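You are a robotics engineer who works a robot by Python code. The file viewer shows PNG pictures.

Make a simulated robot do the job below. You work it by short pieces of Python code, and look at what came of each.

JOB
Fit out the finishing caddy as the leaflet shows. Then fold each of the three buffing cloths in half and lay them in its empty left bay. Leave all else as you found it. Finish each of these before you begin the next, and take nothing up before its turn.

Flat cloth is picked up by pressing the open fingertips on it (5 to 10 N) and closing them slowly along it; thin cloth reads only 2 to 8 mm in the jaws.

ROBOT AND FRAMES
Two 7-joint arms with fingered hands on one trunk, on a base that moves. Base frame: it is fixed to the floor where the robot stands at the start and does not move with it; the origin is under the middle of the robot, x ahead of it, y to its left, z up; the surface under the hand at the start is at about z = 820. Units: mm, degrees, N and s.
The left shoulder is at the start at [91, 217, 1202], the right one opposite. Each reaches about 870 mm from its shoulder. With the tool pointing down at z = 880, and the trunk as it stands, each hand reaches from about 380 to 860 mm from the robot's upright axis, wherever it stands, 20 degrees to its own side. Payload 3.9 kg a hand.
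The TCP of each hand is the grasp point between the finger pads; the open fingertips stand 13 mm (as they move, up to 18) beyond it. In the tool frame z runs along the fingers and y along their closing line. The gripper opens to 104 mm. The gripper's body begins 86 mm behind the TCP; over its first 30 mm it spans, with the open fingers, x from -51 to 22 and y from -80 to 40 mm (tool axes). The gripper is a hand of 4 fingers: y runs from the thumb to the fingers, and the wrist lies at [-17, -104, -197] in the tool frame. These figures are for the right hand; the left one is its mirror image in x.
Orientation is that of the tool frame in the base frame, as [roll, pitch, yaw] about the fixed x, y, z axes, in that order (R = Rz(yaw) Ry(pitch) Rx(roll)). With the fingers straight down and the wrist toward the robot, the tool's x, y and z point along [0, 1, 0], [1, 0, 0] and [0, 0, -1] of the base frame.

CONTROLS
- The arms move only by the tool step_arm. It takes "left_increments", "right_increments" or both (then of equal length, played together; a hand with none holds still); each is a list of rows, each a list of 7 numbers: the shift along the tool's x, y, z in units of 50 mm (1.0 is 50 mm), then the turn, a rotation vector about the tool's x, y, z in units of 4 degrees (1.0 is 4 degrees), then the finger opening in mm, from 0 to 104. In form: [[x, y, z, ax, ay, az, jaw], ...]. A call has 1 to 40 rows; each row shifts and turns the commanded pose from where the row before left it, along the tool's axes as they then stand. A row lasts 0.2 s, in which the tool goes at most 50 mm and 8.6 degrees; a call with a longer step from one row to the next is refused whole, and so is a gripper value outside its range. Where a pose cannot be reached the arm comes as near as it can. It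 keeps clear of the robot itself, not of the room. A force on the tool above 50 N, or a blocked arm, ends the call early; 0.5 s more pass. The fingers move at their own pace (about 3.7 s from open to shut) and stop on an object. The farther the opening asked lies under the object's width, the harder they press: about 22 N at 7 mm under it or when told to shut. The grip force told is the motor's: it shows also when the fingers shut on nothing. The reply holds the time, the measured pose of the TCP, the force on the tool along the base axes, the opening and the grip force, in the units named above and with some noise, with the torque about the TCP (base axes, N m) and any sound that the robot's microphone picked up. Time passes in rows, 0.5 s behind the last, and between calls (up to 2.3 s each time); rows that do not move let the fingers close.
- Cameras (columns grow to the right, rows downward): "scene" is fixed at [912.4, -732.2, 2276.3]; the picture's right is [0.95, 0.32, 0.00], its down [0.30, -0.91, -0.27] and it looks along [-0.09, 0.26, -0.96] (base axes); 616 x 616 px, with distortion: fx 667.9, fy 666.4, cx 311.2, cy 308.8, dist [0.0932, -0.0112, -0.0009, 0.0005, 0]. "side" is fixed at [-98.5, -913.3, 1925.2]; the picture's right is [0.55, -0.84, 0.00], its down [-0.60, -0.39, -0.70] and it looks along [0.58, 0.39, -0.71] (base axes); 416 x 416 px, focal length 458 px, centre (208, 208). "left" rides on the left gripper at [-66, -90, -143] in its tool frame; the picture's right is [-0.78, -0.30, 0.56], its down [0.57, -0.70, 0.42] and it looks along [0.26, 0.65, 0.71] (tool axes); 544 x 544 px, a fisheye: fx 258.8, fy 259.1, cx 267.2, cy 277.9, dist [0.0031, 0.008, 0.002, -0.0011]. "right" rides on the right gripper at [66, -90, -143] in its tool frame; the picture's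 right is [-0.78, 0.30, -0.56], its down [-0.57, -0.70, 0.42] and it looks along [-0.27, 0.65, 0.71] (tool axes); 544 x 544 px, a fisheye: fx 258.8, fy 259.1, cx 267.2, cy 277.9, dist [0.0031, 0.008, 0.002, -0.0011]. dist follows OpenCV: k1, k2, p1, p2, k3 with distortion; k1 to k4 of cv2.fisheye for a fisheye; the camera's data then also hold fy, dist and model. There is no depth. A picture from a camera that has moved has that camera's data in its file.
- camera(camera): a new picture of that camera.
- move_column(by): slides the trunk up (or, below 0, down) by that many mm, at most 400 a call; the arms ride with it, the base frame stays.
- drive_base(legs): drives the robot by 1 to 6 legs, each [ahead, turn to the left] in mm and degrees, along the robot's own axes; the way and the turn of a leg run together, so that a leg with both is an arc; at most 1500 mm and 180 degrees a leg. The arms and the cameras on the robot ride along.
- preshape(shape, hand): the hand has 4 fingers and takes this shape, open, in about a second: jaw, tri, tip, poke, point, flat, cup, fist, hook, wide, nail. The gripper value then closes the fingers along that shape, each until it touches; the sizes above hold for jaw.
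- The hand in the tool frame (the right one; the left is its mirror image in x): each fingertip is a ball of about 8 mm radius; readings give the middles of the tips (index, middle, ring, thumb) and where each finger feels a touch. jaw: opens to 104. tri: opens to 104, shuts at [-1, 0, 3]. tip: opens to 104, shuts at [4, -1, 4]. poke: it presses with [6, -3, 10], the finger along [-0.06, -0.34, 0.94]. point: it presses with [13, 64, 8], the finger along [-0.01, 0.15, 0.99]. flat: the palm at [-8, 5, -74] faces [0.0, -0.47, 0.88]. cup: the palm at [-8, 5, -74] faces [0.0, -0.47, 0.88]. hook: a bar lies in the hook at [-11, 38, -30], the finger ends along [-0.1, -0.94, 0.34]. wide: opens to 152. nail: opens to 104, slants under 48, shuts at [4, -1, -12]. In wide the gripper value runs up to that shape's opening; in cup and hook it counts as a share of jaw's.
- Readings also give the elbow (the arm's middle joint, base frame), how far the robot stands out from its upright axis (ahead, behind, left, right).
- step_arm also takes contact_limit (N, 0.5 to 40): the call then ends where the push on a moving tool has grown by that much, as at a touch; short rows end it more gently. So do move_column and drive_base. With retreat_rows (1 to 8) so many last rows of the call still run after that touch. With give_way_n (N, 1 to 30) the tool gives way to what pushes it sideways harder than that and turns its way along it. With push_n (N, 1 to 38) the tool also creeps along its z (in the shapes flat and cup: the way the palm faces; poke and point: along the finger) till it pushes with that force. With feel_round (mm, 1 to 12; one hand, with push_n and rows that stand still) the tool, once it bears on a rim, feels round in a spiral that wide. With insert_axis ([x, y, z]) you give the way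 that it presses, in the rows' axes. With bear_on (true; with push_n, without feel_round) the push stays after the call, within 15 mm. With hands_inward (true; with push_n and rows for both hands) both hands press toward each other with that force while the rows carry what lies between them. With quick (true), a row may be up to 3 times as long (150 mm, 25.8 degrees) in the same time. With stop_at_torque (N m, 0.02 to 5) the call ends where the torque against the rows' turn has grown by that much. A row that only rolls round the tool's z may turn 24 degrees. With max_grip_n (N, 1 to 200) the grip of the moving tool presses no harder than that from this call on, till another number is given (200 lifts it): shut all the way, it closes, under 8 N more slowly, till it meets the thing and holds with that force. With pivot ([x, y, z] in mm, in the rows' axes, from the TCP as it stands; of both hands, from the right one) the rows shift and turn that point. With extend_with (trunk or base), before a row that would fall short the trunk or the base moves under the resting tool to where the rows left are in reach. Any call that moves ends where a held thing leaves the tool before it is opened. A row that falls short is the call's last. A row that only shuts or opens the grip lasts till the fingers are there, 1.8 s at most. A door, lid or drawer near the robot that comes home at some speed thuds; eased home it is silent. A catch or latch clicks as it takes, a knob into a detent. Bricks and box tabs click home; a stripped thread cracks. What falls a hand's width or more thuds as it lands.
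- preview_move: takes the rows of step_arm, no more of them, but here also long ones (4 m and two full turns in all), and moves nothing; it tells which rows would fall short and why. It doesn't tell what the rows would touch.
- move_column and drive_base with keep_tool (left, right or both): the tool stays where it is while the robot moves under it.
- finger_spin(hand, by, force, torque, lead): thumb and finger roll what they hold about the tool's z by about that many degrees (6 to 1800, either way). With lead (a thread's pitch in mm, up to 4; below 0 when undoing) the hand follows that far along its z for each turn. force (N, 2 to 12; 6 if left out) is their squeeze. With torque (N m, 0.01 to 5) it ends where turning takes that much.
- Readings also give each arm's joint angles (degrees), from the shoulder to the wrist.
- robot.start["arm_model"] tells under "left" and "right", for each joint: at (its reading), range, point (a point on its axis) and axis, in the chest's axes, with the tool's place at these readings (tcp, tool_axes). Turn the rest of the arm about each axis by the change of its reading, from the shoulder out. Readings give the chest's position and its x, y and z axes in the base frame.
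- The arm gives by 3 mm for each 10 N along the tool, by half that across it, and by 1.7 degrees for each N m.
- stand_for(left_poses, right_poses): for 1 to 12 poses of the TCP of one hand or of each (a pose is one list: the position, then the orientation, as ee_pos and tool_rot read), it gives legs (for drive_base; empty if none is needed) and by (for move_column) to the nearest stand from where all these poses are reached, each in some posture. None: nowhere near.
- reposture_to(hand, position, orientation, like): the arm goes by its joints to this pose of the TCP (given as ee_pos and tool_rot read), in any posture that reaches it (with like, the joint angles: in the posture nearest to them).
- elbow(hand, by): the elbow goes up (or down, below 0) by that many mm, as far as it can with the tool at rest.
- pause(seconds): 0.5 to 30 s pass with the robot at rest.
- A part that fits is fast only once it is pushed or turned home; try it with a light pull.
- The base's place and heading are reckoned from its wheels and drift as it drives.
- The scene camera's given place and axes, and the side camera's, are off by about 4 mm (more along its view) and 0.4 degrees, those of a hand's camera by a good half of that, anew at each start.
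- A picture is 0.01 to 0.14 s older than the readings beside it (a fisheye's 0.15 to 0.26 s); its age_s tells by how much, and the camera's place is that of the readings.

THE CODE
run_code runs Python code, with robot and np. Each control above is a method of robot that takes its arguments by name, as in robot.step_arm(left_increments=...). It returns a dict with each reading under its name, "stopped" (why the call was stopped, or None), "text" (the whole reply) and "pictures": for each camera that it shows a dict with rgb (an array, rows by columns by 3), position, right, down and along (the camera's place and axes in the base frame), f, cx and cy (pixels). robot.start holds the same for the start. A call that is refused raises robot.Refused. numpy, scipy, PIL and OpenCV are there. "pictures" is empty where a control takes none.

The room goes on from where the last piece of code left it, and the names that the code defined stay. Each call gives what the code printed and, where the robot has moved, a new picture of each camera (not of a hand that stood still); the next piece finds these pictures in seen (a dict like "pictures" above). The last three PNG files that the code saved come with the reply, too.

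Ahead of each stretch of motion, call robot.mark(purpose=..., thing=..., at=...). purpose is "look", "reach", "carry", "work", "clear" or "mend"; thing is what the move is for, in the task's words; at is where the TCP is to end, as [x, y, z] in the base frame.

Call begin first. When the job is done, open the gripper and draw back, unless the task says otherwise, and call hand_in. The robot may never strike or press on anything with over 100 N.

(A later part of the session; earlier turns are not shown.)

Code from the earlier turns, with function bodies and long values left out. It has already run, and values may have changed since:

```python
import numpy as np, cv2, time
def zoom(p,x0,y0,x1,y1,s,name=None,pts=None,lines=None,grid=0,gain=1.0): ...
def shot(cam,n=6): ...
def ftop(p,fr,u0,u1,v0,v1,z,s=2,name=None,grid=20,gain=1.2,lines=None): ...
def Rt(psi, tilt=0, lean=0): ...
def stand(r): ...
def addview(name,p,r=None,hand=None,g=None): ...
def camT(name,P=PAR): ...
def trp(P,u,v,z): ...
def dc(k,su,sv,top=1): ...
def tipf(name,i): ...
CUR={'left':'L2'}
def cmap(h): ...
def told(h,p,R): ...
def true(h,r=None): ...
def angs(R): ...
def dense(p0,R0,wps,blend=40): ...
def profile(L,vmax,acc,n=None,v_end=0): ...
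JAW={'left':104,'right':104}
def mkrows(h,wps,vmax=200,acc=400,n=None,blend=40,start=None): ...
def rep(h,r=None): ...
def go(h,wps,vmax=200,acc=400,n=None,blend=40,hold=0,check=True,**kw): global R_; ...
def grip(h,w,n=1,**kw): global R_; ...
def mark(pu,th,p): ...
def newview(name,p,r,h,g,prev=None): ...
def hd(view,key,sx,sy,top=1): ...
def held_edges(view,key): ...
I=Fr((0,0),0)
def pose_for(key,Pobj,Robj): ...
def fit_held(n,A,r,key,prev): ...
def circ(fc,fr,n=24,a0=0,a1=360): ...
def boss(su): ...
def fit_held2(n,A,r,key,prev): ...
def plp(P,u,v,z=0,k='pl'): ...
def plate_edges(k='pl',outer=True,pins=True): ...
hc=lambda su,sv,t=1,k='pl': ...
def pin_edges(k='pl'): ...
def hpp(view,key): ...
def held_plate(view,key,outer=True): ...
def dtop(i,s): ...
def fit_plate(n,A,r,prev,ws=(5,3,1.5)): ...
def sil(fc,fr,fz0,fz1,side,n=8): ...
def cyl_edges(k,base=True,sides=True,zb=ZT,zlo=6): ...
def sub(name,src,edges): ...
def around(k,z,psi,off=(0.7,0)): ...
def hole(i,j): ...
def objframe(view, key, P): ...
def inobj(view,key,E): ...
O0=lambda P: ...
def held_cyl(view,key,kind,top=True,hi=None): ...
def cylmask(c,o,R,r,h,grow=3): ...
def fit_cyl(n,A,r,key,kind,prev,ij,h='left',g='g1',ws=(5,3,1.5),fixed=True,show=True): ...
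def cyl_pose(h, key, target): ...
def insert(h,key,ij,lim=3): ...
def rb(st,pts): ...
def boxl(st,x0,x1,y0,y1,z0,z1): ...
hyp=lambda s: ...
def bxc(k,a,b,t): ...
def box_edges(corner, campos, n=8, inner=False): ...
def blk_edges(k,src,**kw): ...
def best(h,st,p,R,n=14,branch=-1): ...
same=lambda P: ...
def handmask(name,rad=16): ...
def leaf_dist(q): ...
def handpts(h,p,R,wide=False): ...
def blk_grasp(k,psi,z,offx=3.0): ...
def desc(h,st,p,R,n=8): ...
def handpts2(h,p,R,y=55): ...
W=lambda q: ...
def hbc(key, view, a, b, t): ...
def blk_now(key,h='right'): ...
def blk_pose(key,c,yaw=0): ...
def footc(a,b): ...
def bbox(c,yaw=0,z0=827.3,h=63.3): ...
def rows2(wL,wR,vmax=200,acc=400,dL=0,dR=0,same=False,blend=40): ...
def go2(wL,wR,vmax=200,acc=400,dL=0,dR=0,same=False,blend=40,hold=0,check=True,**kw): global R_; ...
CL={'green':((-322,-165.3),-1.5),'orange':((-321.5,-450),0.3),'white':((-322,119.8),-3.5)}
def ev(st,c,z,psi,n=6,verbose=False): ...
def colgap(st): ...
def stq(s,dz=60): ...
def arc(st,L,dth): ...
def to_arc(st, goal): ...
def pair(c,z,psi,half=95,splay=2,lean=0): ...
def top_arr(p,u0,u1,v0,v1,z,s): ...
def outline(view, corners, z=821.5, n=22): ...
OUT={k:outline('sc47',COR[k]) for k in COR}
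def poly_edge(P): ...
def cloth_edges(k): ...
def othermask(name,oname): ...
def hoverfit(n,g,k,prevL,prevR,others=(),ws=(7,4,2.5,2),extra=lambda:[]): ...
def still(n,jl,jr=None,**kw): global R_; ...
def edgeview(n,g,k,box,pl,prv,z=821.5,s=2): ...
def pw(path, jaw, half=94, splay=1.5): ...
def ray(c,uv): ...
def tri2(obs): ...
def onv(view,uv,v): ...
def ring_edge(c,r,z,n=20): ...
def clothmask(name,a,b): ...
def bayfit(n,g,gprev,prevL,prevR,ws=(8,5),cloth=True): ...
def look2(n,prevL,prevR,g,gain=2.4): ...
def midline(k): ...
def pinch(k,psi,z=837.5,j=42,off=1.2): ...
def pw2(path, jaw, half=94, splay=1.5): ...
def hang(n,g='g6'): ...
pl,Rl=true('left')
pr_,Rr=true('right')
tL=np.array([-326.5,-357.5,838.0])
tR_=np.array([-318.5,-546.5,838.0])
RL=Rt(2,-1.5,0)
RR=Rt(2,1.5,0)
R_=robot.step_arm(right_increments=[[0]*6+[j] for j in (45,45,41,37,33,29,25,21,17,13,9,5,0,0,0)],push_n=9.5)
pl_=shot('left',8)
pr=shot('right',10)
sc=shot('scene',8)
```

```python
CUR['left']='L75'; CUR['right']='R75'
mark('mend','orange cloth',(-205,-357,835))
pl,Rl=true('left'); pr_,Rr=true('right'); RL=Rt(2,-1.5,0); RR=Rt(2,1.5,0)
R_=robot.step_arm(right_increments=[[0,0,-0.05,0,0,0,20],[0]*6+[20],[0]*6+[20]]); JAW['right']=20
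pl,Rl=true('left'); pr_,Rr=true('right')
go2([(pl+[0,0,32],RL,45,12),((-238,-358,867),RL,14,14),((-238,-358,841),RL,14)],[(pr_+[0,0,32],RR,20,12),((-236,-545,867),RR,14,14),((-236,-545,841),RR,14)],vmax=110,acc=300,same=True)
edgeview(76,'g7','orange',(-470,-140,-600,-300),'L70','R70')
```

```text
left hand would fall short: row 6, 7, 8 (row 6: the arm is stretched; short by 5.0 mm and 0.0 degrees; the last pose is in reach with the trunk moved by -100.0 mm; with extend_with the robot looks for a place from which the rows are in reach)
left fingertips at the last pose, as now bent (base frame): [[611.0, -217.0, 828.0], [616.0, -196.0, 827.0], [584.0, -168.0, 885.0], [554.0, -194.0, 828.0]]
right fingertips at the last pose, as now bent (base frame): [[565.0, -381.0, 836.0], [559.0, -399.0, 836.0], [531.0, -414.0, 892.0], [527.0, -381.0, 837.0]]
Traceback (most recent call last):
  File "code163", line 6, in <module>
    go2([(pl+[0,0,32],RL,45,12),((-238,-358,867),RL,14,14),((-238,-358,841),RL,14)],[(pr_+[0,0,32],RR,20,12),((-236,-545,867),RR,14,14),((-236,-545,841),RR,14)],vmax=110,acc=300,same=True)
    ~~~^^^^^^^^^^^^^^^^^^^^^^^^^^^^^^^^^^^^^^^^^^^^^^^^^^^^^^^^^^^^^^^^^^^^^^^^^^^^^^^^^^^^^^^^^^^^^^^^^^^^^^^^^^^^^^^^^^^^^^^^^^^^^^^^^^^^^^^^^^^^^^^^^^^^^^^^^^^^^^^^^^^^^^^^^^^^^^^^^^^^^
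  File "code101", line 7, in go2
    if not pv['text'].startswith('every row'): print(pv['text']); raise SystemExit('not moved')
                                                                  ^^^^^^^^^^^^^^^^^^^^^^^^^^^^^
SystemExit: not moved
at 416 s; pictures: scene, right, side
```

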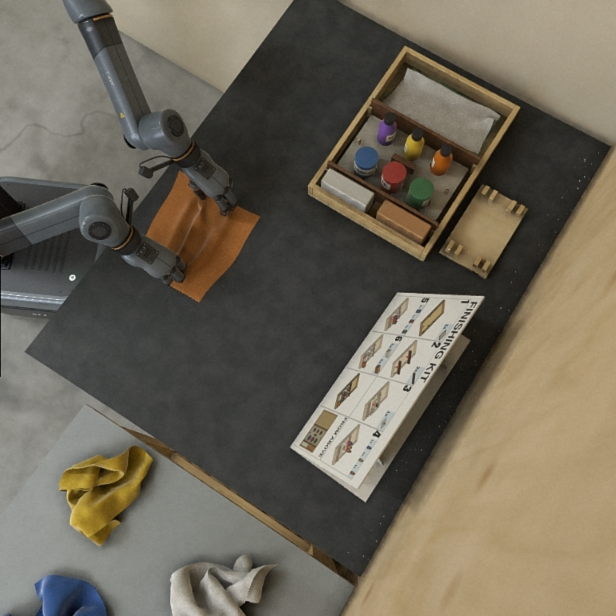

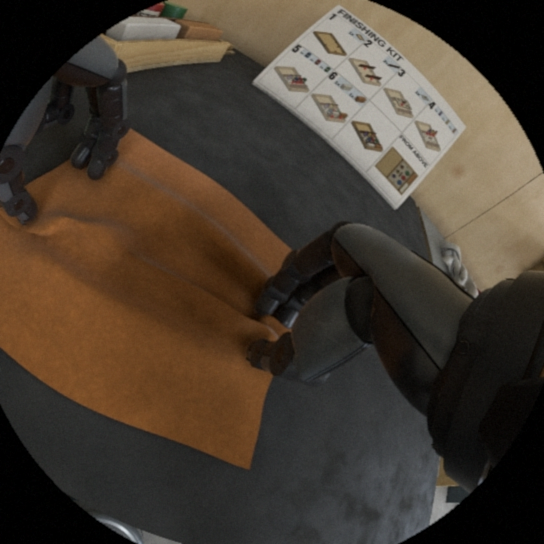

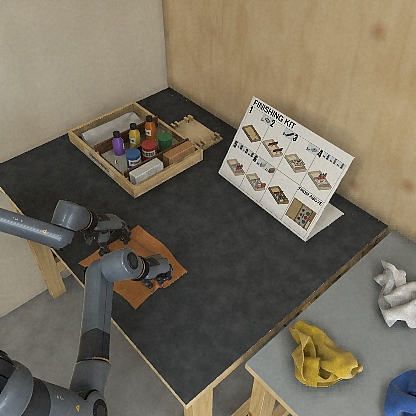

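```python
pl,Rl=true('left'); pr_,Rr=true('right')
mark('mend','orange cloth',(-270,-358,835))
wL=[(pl+[0,0,30],RL,45,10),((-300,-358,865),RL,14,10),((-300,-358,840),RL,14)]
wR=[(pr_+[0,0,30],RR,20,12),((-236,-540,867),RR,14,14),((-236,-540,840),RR,14)]
a_,b_=rows2(wL+[((-268,-358,833),RL,14)],wR+[((-176,-540,833),RR,14)],vmax=100,acc=300,same=True); print(robot.preview_move(left_increments=a_,right_increments=b_)['text'][:200])
go2(wL,wR,vmax=90,acc=300,same=True)
edgeview(76,'g7','orange',(-470,-140,-600,-300),'L70','R70')
```

```text
every row is in reach
left fingertips at the last pose, as now bent (base frame): [[582.0, -209.0, 819.0], [587.0, -189.0, 819.0], [555.0, -161.0, 876.0], [525.0, -186.0, 820.0]]
right fingertips at t
10 rows
t 418.9 left T [-300.2 -357.3  834.9] ang [ 2.41 -1.42  0.01] F [ 0.1 -0.9  0.8] M [0.12 0.03 0.06] w 12.9 gf 0.1 | stopped: None
    q [76.7, 14.7, -104.2, 56.3, 57.7, -29.3, 61.9] elbow [-712. -254. 1179.] chest z 1246.1
    >> left joints allow a turn about the tool's z of: [10.0, -50.0]
    >> right joints allow a turn about the tool's z of: [30.0, -100.0]
t 418.9 right T [-235.1 -540.6  836. ] ang [1.99 1.08 0.48] F [ 0.5 -0.2  1.6] M [-0.03  0.03 -0.01] w 13.3 gf 0.2 | stopped: None
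    q [24.1, 19.1, -17.6, 77.9, -0.1, -68.2, 48.2] elbow [-617. -764. 1007.] chest z 1246.1
    >> left joints allow a turn about the tool's z of: [10.0, -50.0]
    >> right joints allow a turn about the tool's z of: [30.0, -100.0]
left tips [[-285.2, -364.5, 831.7], [-285.8, -345.8, 830.8], [-316.1, -358.3, 831.6]]
right tips [[-219.9, -532.4, 832.1], [-220.1, -551.7, 831.7], [-250.0, -542.2, 832.7]]
at 419 s; pictures: scene, right, left, side, a.png
```

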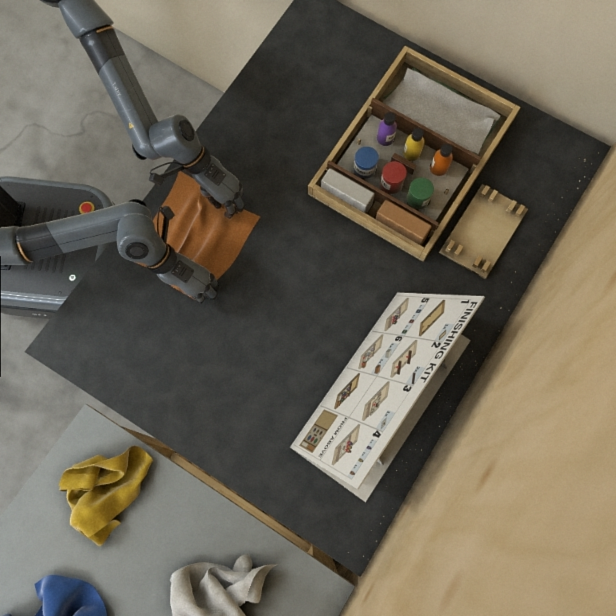

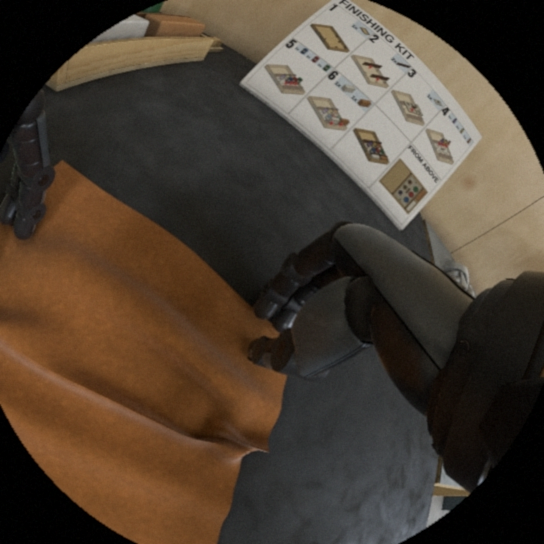

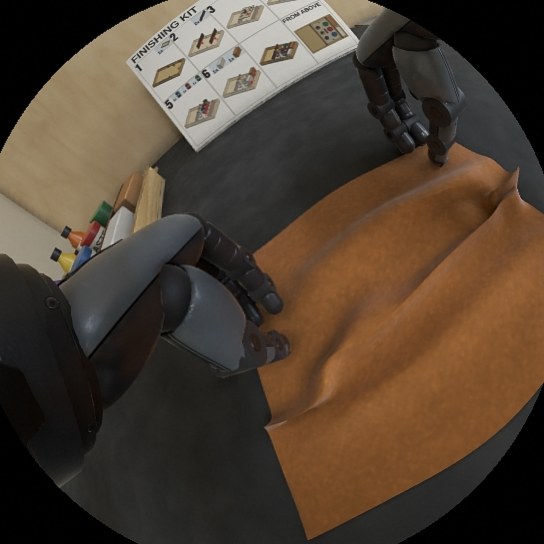

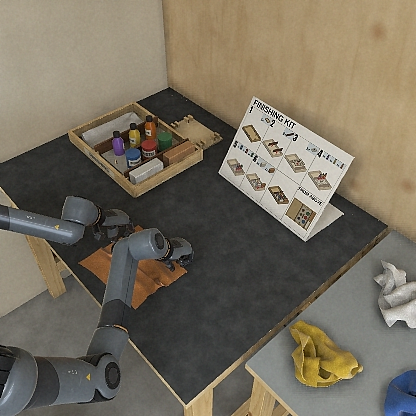

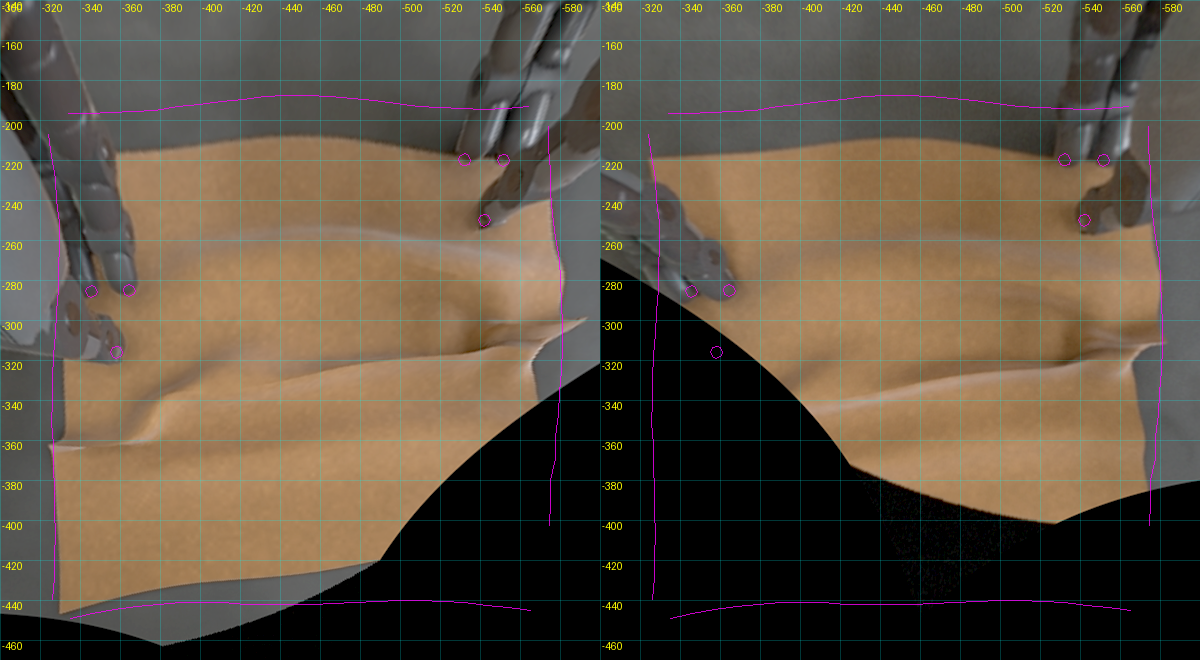

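```python
pl,Rl=true('left'); pr_,Rr=true('right')
go2([(pl+[34,0,0],Rl,14)],[(pr_+[64,4,0],Rr,14)],vmax=35,acc=120,same=True,dL=4,dR=4,push_n=7)
edgeview(77,'g7','orange',(-470,-130,-600,-300),'L70','R70')
```

```text
15 rows
t 422.4 left T [-267.1 -357.5  833.8] ang [ 2.51 -1.42  0.01] F [-4.2 -1.3  7.8] M [0.17 0.1  0.08] w 14.4 gf 0.1 | stopped: None
    q [74.8, -2.7, -99.3, 25.8, 80.1, -29.0, 33.2] elbow [-700. -338. 1154.] chest z 1246.2
    >> right_touch: [[8.8, 13.1, 12.5], [-15.9, 9.8, 11.9], -, -]
    >> left joints allow a turn about the tool's z of: [0.0, -20.0]
    >> right joints allow a turn about the tool's z of: [50.0, -60.0]
t 422.4 right T [-174.3 -535.2  834.8] ang [1.99 1.18 0.38] F [-2.1  0.3  5.1] M [-0.03  0.02 -0.03] w 13.3 gf 0.0 | stopped: None
    q [36.3, 19.2, -17.5, 57.8, 4.4, -59.8, 45.7] elbow [-574. -729. 1044.] chest z 1246.2
    >> right_touch: [[8.8, 13.1, 12.5], [-15.9, 9.8, 11.9], -, -]
    >> left joints allow a turn about the tool's z of: [0.0, -20.0]
    >> right joints allow a turn about the tool's z of: [50.0, -60.0]
left tips [[-252.9, -365.1, 830.2], [-254.2, -346.2, 830.9], [-281.7, -358.8, 832.5]]
right tips [[-161.5, -526.0, 832.1], [-161.0, -545.9, 831.5], [-184.5, -534.7, 833.0]]
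at 422 s; pictures: scene, right, left, side, a.png
```

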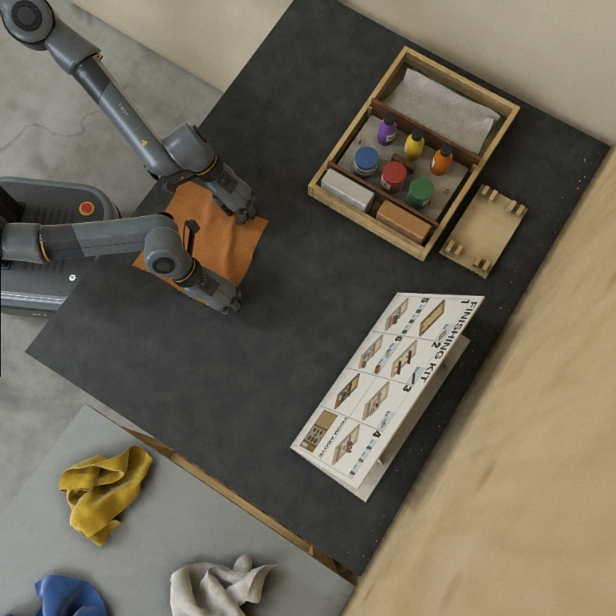

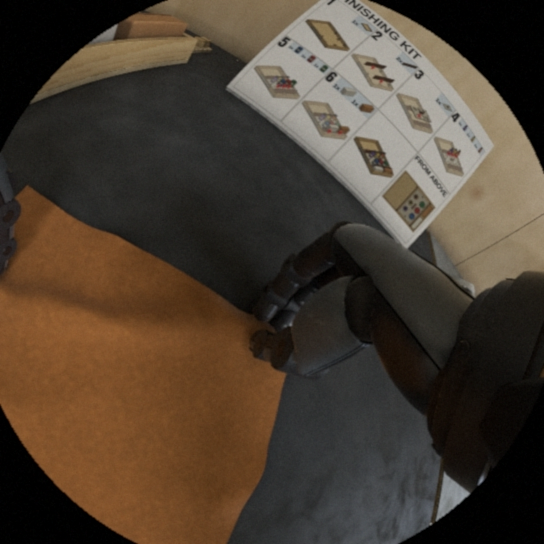

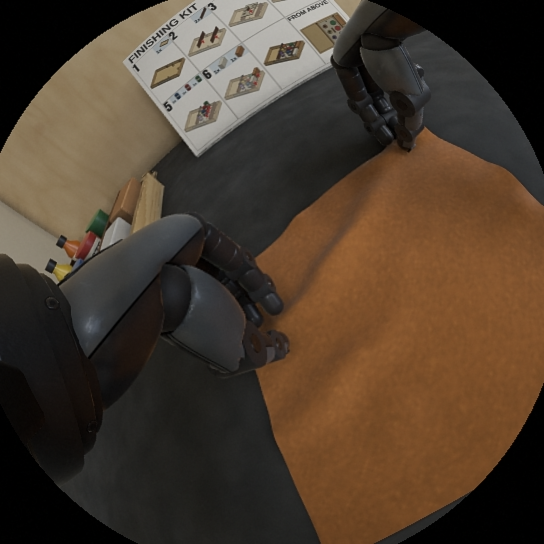

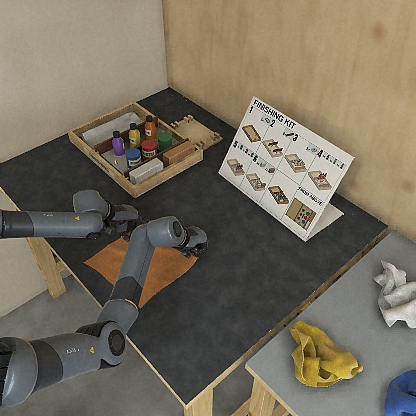

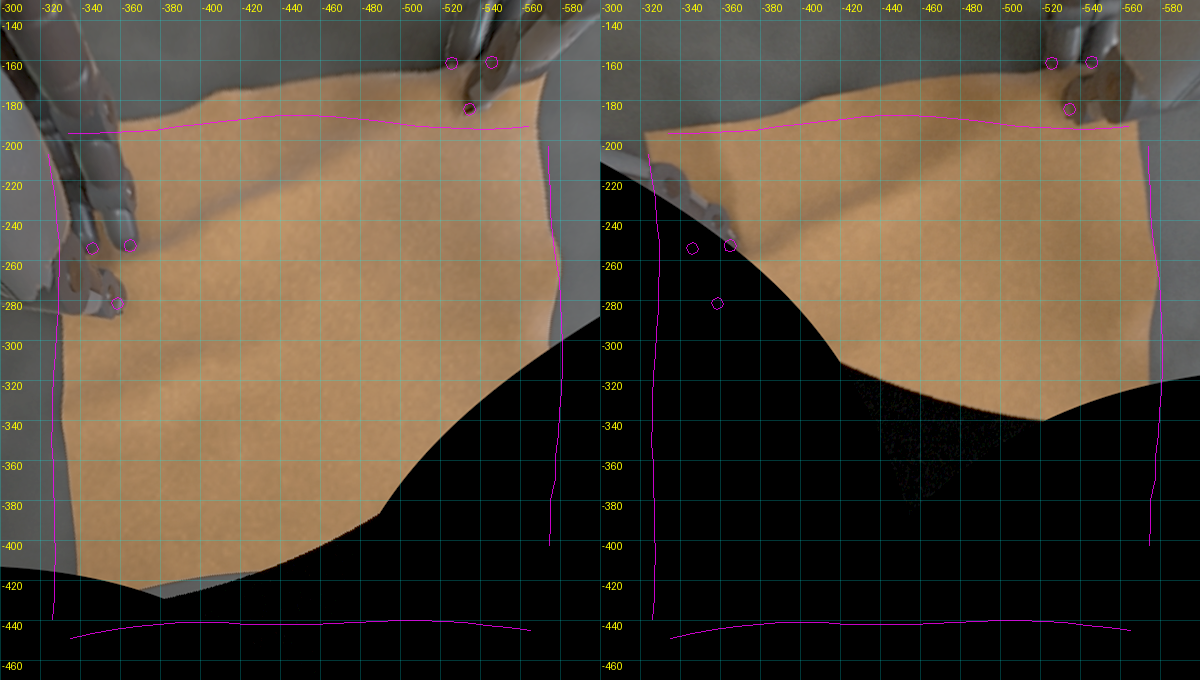

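```python
pl,Rl=true('left'); pr_,Rr=true('right')
(pL,RL),(pR,RR)=pair((-291,-452),868,6,splay=1.5)
mark('reach','orange cloth',pL-[0,0,33])
go2([(pl+[-2,0,26],Rl,14,12),(pL,RL,43)],[(pr_+[-2,0,26],Rr,14,12),(pR,RR,43)],vmax=110,acc=300,same=True)
edgeview(78,'g7','orange',(-450,-140,-600,-300),'L70','R70')
sc=shot('scene',8); addview('sc78',sc,g='scene'); ftop(camT('sc78'),I,-450,-140,-600,-300,821.5,2.4,'b.png',grid=20)
```

```text
8 rows
t 424.7 left T [-299.1 -357.3  862.9] ang [ 5.91 -1.62  0.01] F [-0.  -0.6  0.5] M [0.09 0.04 0.03] w 43.3 gf 0.1 | stopped: None
    q [79.4, 17.5, -103.3, 61.7, 56.0, -33.5, 67.6] elbow [-712. -243. 1198.] chest z 1247.0
    >> left joints allow a turn about the tool's z of: [10.0, -40.0]
    >> right joints allow a turn about the tool's z of: [30.0, -130.0]
t 424.7 right T [-277.7 -547.   864.2] ang [ 6.29  1.48 -0.  ] F [ 0.4  0.3 -0.2] M [-0.03  0.06 -0.02] w 42.2 gf 0.0 | stopped: None
    q [16.6, 19.7, -16.4, 93.1, 0.2, -73.7, 43.5] elbow [-646. -788.  992.] chest z 1247.0
    >> left joints allow a turn about the tool's z of: [10.0, -40.0]
    >> right joints allow a turn about the tool's z of: [30.0, -130.0]
left tips [[-269.7, -363.1, 858.9], [-270.9, -343.6, 858.3], [-329.1, -360.4, 859.4]]
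right tips [[-249.7, -534.5, 860.2], [-248.0, -554.7, 860.0], [-307.3, -549.8, 861.1]]
at 425 s; pictures: scene, right, left, side, a.png, b.png
```

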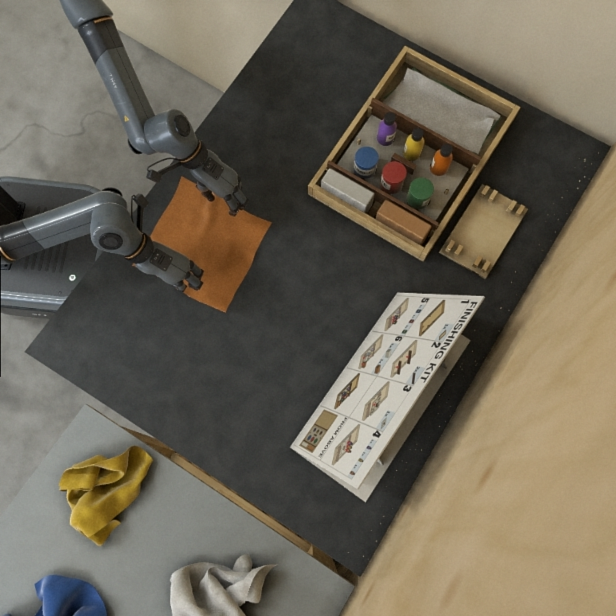

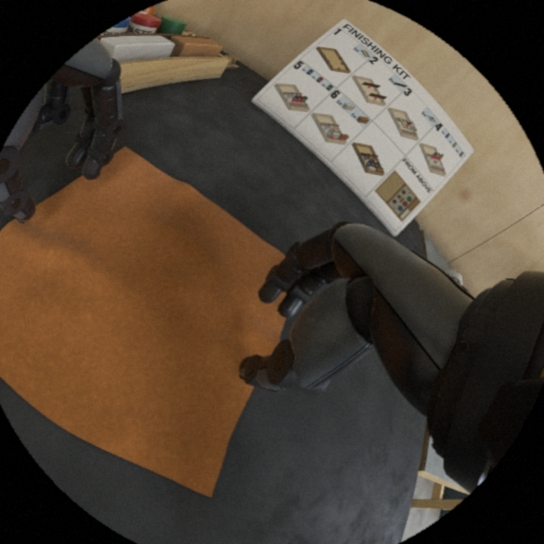

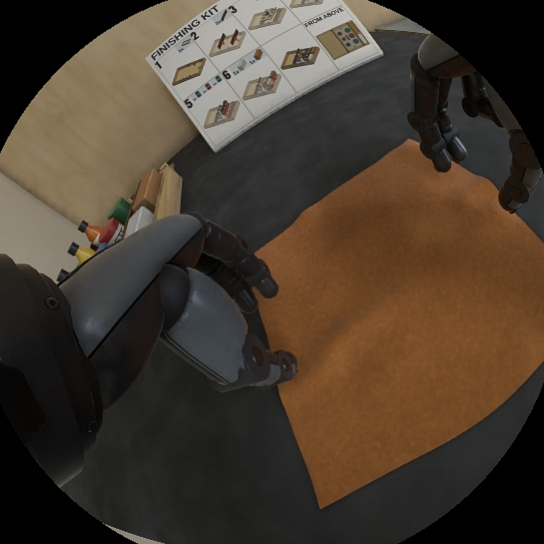

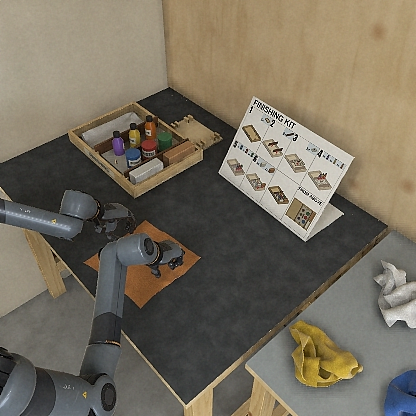

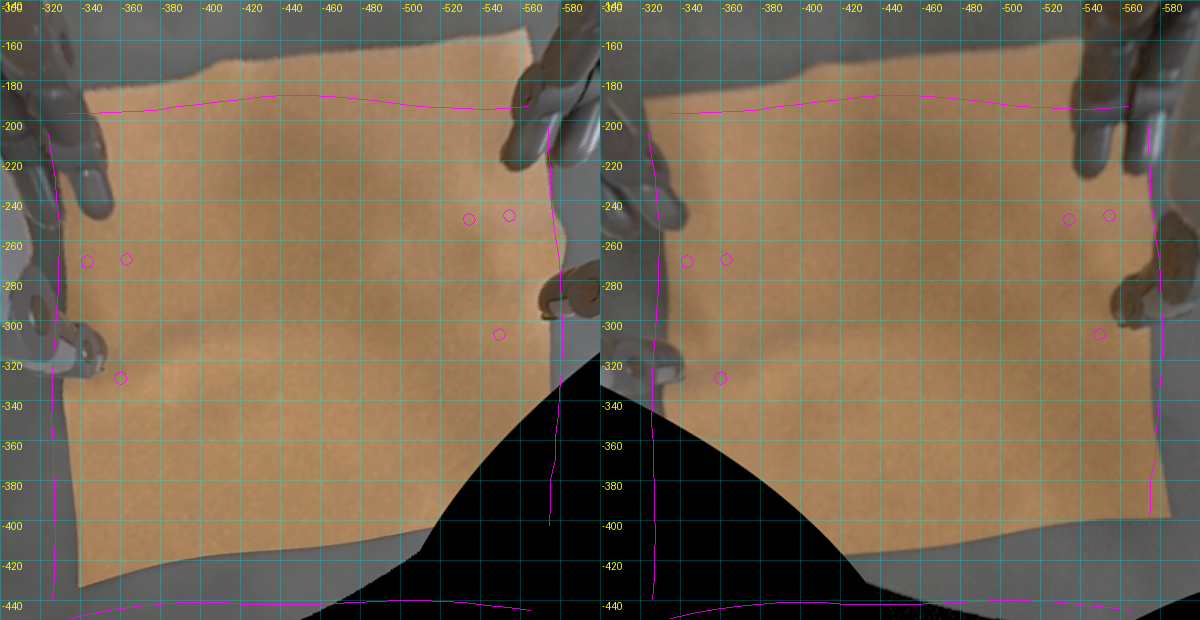

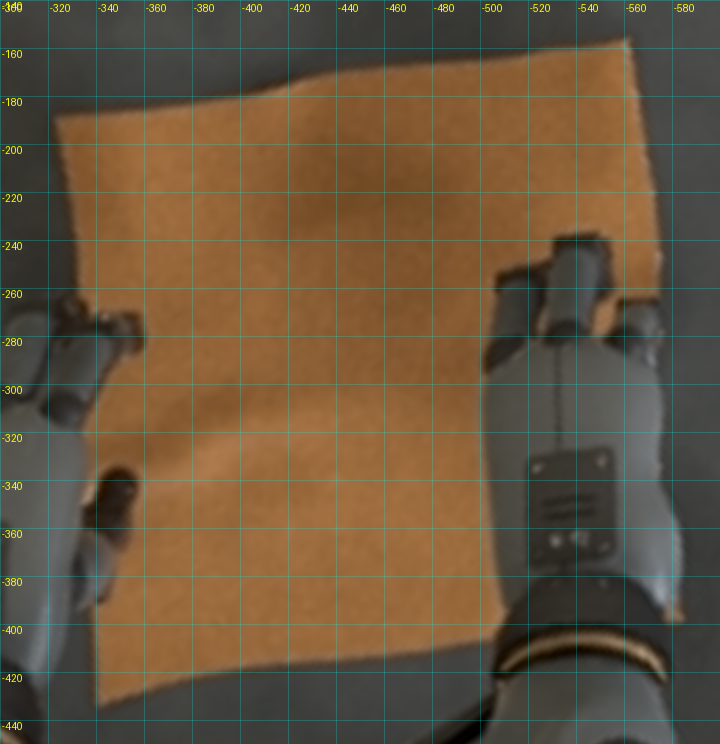

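```python
import inspect
print(OUT['orange'], CL['orange'])
for h in ('left','right'): print(h,true(h)[0].round(1),angs(true(h)[1]).round(2))
print(stand(R_))
print(R_['text'][:1500])
```

```text
[array([[-196.84      , -334.        ,  821.5       ],
       [-196.6647619 , -344.95238095,  821.5       ],
       [-196.48952381, -355.9047619 ,  821.5       ],
       [-195.5643817 , -366.84514439,  821.5       ],
       [-195.13917559, -377.79352586,  821.5       ],
       [-193.46412946, -388.72190988,  821.5       ],
       [-192.28901934, -399.65829288,  821.5       ],
       [-190.86394122, -410.59067639,  821.5       ],
       [-189.9387991 , -421.53105888,  821.5       ],
       [-188.26375297, -432.4594429 ,  821.5       ],
       [-187.83854687, -443.40782437,  821.5       ],
       [-187.66330877, -454.36020532,  821.5       ],
       [-188.2379747 , -465.32458474,  821.5       ],
       [-189.06260863, -476.29296364,  821.5       ],
       [-190.38717857, -487.26934152,  821.5       ],
       [-191.96171652, -498.24971889,  821.5       ],
       [-193.03631845, -509.22209729,  821.5       ],
       [-193.86095238, -520.19047619,  821.5       ],
       [-194.4356183 , -531.15485561,  821.5       ],
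       [-194.51034822, -542.11123605,  821.5       ],
       [-194.08514211, -553.05961751,  821.5       ],
       [-193.16      , -564.        ,  821.5       ]]), array([[-203.11901187, -574.28999805,  821.5       ],
       [-214.20380952, -574.08380952,  821.5       ],
       [-225.28267837, -575.37760928,  821.5       ],
       [-236.3664879 , -575.42141881,  821.5       ],
       [-247.44634488, -576.46522052,  821.5       ],
       [-258.52521374, -577.75902028,  821.5       ],
       [-269.60111818, -579.80281418,  821.5       ],
       [-280.68393957, -580.09662175,  821.5       ],
       [-291.76478469, -580.89042542,  821.5       ],
       [-302.84760608, -581.18423299,  821.5       ],
       [-313.93042747, -581.47804056,  821.5       ],
       [-325.01818953, -580.52185789,  821.5       ],
       [-336.10496346, -579.81567328,  821.5       ],
       [-347.19173739, -579.10948866,  821.5       ],
       [-358.28048758, -577.90330795,  821.5       ],
       [-369.36528524, -577.69711942,  821.5       ],
       [-380.45798798, -575.49094652,  821.5       ],
       [-391.54377377, -575.03475995,  821.5       ],
       [-402.62955956, -574.57857338,  821.5       ]]), array([[-445.16012849, -565.00397   ,  821.5       ],
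       [-443.83555932, -554.0494488 ,  821.5       ],
       [-442.51099015, -543.0949276 ,  821.5       ],
       [-441.43638885, -532.14441391,  821.5       ],
       [-440.86172331, -521.20191521,  821.5       ],
       [-440.28705778, -510.25941652,  821.5       ],
       [-440.21232799, -499.32493283,  821.5       ],
       [-440.88750184, -488.40247164,  821.5       ],
       [-441.31270782, -477.47600295,  821.5       ],
       [-441.98788167, -466.55354176,  821.5       ],
       [-442.16311976, -455.62306557,  821.5       ],
       [-442.33835786, -444.69258938,  821.5       ],
       [-442.0136602 , -433.75409819,  821.5       ],
       [-442.18889829, -422.823622  ,  821.5       ],
       [-441.36426488, -411.8771158 ,  821.5       ],
       [-441.28953509, -400.94263211,  821.5       ],
       [-441.46477319, -390.01215592,  821.5       ],
       [-442.13994704, -379.08969473,  821.5       ],
       [-443.31505665, -368.17524855,  821.5       ],
       [-444.99010201, -357.26881736,  821.5       ],
       [-446.66514737, -346.36238618,  821.5       ],
       [-449.09009637, -335.4679775 ,  821.5       ]]), array([[-439.87407125, -326.43998242,  821.5       ],
       [-428.78581516, -327.12425496,  821.5       ],
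       [-417.70052345, -327.30853628,  821.5       ],
       [-406.61374955, -327.7428132 ,  821.5       ],
       [-395.53142222, -327.42710331,  821.5       ],
       [-384.44909488, -327.11139342,  821.5       ],
       [-373.36824973, -326.54568792,  821.5       ],
       [-362.28295802, -326.72996924,  821.5       ],
       [-351.20359506, -325.91426814,  821.5       ],
       [-340.11830335, -326.09854946,  821.5       ],
       [-329.03301164, -326.28283078,  821.5       ],
       [-317.94475555, -326.96710331,  821.5       ],
       [-306.85649947, -327.65137585,  821.5       ],
       [-295.76824338, -328.33564838,  821.5       ],
       [-284.67998729, -329.01992091,  821.5       ],
       [-273.5932134 , -329.45419784,  821.5       ],
       [-262.50792168, -329.63847916,  821.5       ],
       [-251.42411216, -329.57276487,  821.5       ],
       [-240.34771357, -328.25707256,  821.5       ],
       [-229.26686842, -327.69136706,  821.5       ],
       [-218.19343421, -325.87568353,  821.5       ],
       [-207.11851781, -324.30999561,  821.5       ]])] ((-321.6, -452.0), 2.0)
left [-299.1 -357.3  862.9] [ 5.91 -1.62  0.01]
right [-277.7 -547.   864.2] [ 6.29  1.48 -0.  ]
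(np.float64(-950.0714248016476), np.float64(-599.071885021256), np.float64(27.050383535437472), np.float64(63.99999999999977))
t: 424.7
left_ee_pos: [524.7, -184.9, 858.2]
left_tool_rot: [-179.9, 1.6, 80.9]
left_ft_force: [-0.2, -0.6, 0.5]
left_moment: [0.1, 0.02, 0.03]
left_width: 43.3
left_grasp_force: 0.1
left_shape: tri
left_fingertips: [[-8.7, 28.7, 4.3], [10.9, 29.5, 4.3], [29.3, -7.2, -54.7], [0.1, -30.1, 3.5]]
left_joint angles: [79.4, 17.5, -103.3, 61.7, 56.0, -33.5, 67.6]
left_elbow: [157.1, 30.9, 1198.1]
right_ee_pos: [503.0, -376.3, 867.2]
right_tool_rot: [179.9, -1.7, 81.8]
right_ft_force: [0.5, 0.2, -0.2]
right_moment: [-0.01, 0.06, -0.02]
right_width: 42.2
right_grasp_force: 0.0
right_shape: tri
right_fingertips: [[9.2, 29.2, 4.3], [-11.0, 28.7, 3.9], [-30.6, -6.4, -54.1], [0.4, -29.7, 3.1]]
right_joint angles: [16.6, 19.7, -16.4, 93.1, 0.2, -73.7, 43.5]
right_elbow: [80.8, -512.9, 992.1]
left joints allow a turn about the tool's z of: [10.0, -40.0]
right joints allow a turn about the tool's z of: [30.0, -130.0]
trunk travel left (down, up): [-699.0, 241.0]
robot x, y, heading: [-168.2, -253.2, 12.2]
stands out: [760.0, 240.0, 290.0, 380.0]
chest position: [-164.3, -252.4, 1247.0]
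chest axes: [[0.978, 0.2086, -0.0004], [-0.2086, 0.978, 0.0], [0.0004, 0.0, 1.0]]
at 425 s; pictures: none, as the robot has not moved
```

```python
OUT['orange_old']=OUT['orange']
def seg(a,b,n=10): return np.array([[*(np.array(a)+(np.array(b)-np.array(a))*t),821.5] for t in np.linspace(0,1,n)])
BL,BR,FR,FL=(-189,-323),(-157,-562),(-399,-585),(-433,-340)
OUT['orange2']=[seg(BL,BR),seg(BR,FR),seg(FR,FL),seg(FL,BL)]
edgeview(79,'g7','orange2',(-470,-130,-620,-290),'L75','R75',s=2)
zoom(camT('L79'),150,100,544,500,2.4,'b.png',gain=1.8); zoom(camT('R79'),0,100,394,500,2.4,'c.png',gain=1.8)
```

```text
left tips [[-269.7, -363.1, 858.9], [-270.9, -343.6, 858.3], [-329.1, -360.4, 859.4]]
right tips [[-249.7, -534.5, 860.2], [-248.0, -554.7, 860.0], [-307.3, -549.8, 861.1]]
at 425 s; pictures: a.png, b.png, c.png
```

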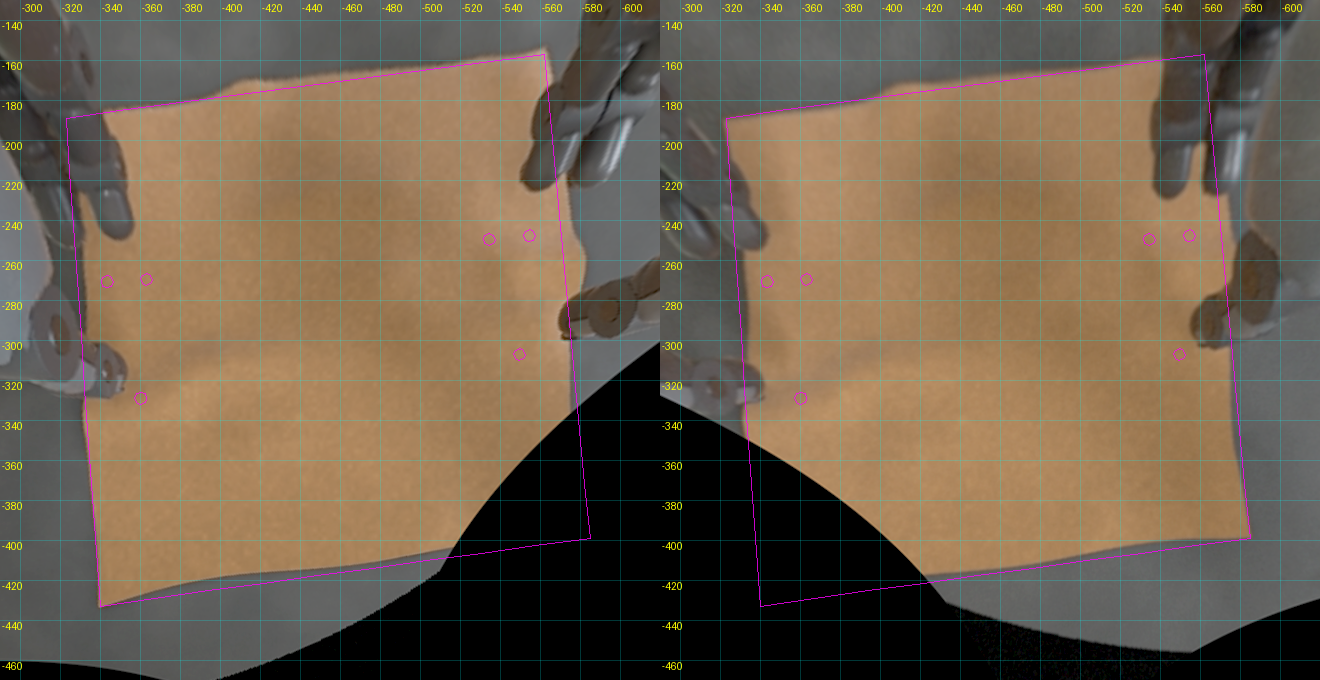

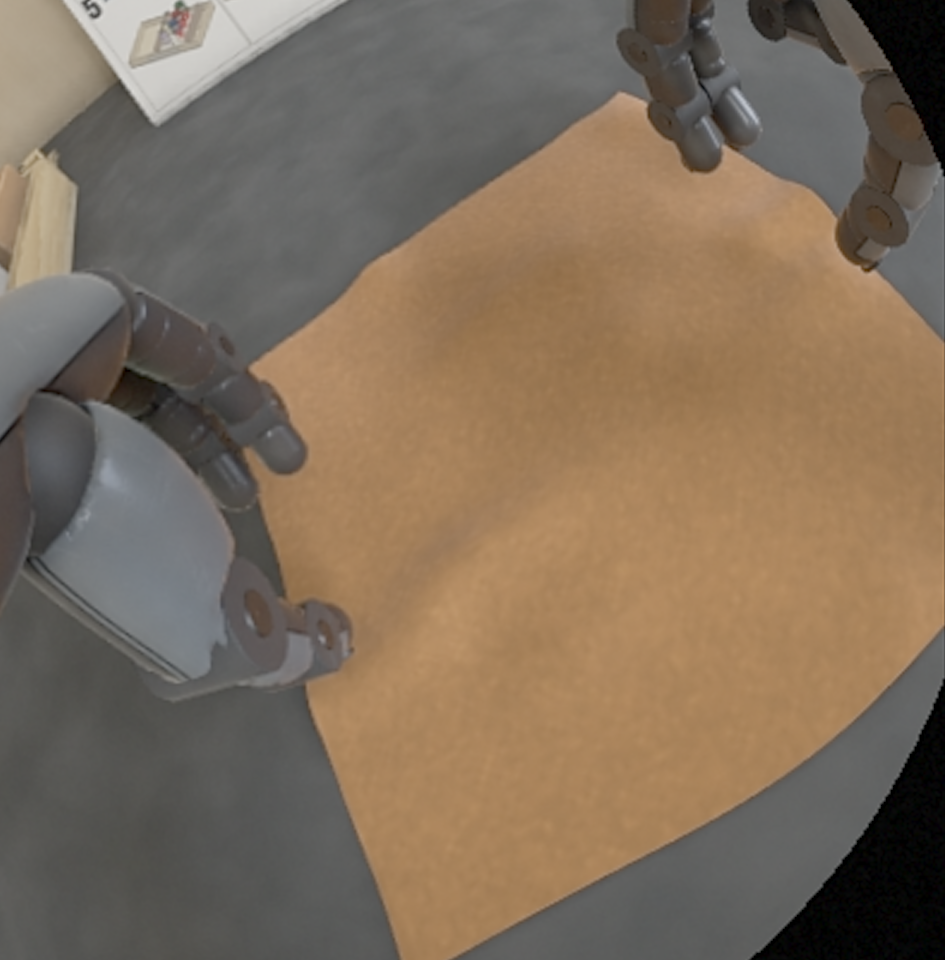

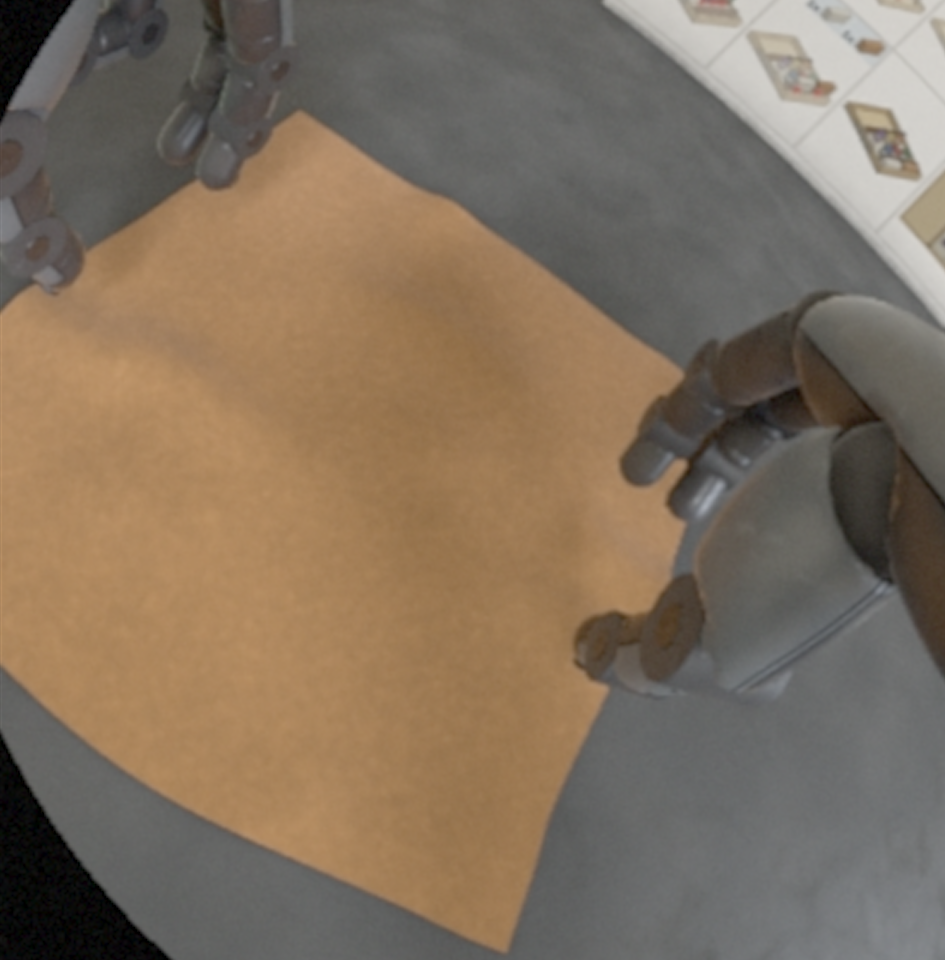

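```python
qL=np.array([-303.5,-361.5,838.]); qR=np.array([-276,-546.5,838.])
mark('reach','orange cloth',qL)
go2([(qL,Rt(7,-1.5),43)],[(qR,Rt(7,1.5),43)],vmax=50,acc=200,same=True)
mark('work','orange cloth',qL-[0,0,5])
still(0,[43]*6+list(range(39,2,-4))+[0,0,0],push_n=9.5)
edgeview(80,'g7','orange2',(-450,-140,-600,-300),'L70','R70')
zoom(camT('L80'),150,100,544,500,2.4,'b.png',gain=1.8); zoom(camT('R80'),0,100,394,500,2.4,'c.png',gain=1.8)
```

```text
4 rows
t 425.8 left T [-303.5 -361.3  838. ] ang [ 6.91 -1.62  0.11] F [-0.5 -1.2  0.7] M [0.16 0.   0.09] w 43.3 gf 0.0 | stopped: None
    q [76.5, 15.2, -103.6, 58.6, 52.8, -32.9, 70.0] elbow [-714. -251. 1180.] chest z 1247.0
    >> left joints allow a turn about the tool's z of: [20.0, -40.0]
    >> right joints allow a turn about the tool's z of: [30.0, -120.0]
t 425.8 right T [-276.9 -547.   837.3] ang [ 6.89  1.38 -0.  ] F [ 0.8  0.1 -0.4] M [0.01 0.08 0.01] w 42.2 gf 0.2 | stopped: None
    q [15.9, 19.2, -17.2, 89.6, -0.4, -69.4, 43.8] elbow [-650. -788.  990.] chest z 1247.0
    >> left joints allow a turn about the tool's z of: [20.0, -40.0]
    >> right joints allow a turn about the tool's z of: [30.0, -120.0]
t 431.4 left T [-303.  -362.9  832.9] ang [ 6.81 -1.62 -0.69] F [-0.3 -0.9 11.5] M [ 0.09 -0.12  0.04] w 8.5 gf 21.8 | stopped: None
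    q [75.4, 14.1, -103.5, 56.7, 51.5, -32.0, 70.3] elbow [-714. -256. 1173.] chest z 1247.2
    >> left_mean force: [-0.43, -0.56, 8.6]
    >> right_mean force: [2.28, -0.51, 8.67]
    >> left joints allow a turn about the tool's z of: [10.0, -40.0]
    >> right joints allow a turn about the tool's z of: [30.0, -120.0]
t 431.4 right T [-275.9 -545.4  834.9] ang [ 6.89  1.78 -0.5 ] F [2.2 0.7 9. ] M [ 0.04 -0.02 -0.03] w 11.5 gf 21.9 | stopped: None
    q [16.0, 18.9, -17.3, 88.5, -0.7, -68.1, 44.1] elbow [-651. -786.  990.] chest z 1247.2
    >> left_mean force: [-0.43, -0.56, 8.6]
    >> right_mean force: [2.28, -0.51, 8.67]
    >> left joints allow a turn about the tool's z of: [10.0, -40.0]
    >> right joints allow a turn about the tool's z of: [30.0, -120.0]
[[-8.0, 11.6, 3.1], [11.4, 9.9, 2.4], [30.3, -3.7, -64.5], [-1.4, -2.5, -0.4]] [[7.9, 12.5, 3.1], [-11.0, 10.8, 2.5], [-30.3, -3.8, -65.3], [0.8, -3.4, -0.6]]
left tips [[-290.4, -369.5, 830.2], [-294.4, -350.4, 830.3], [-305.3, -364.5, 833.4]]
right tips [[-264.5, -535.9, 832.2], [-263.9, -554.9, 832.2], [-279.4, -545.0, 835.5]]
at 431 s; pictures: scene, right, left, side, a.png, b.png, c.png
```

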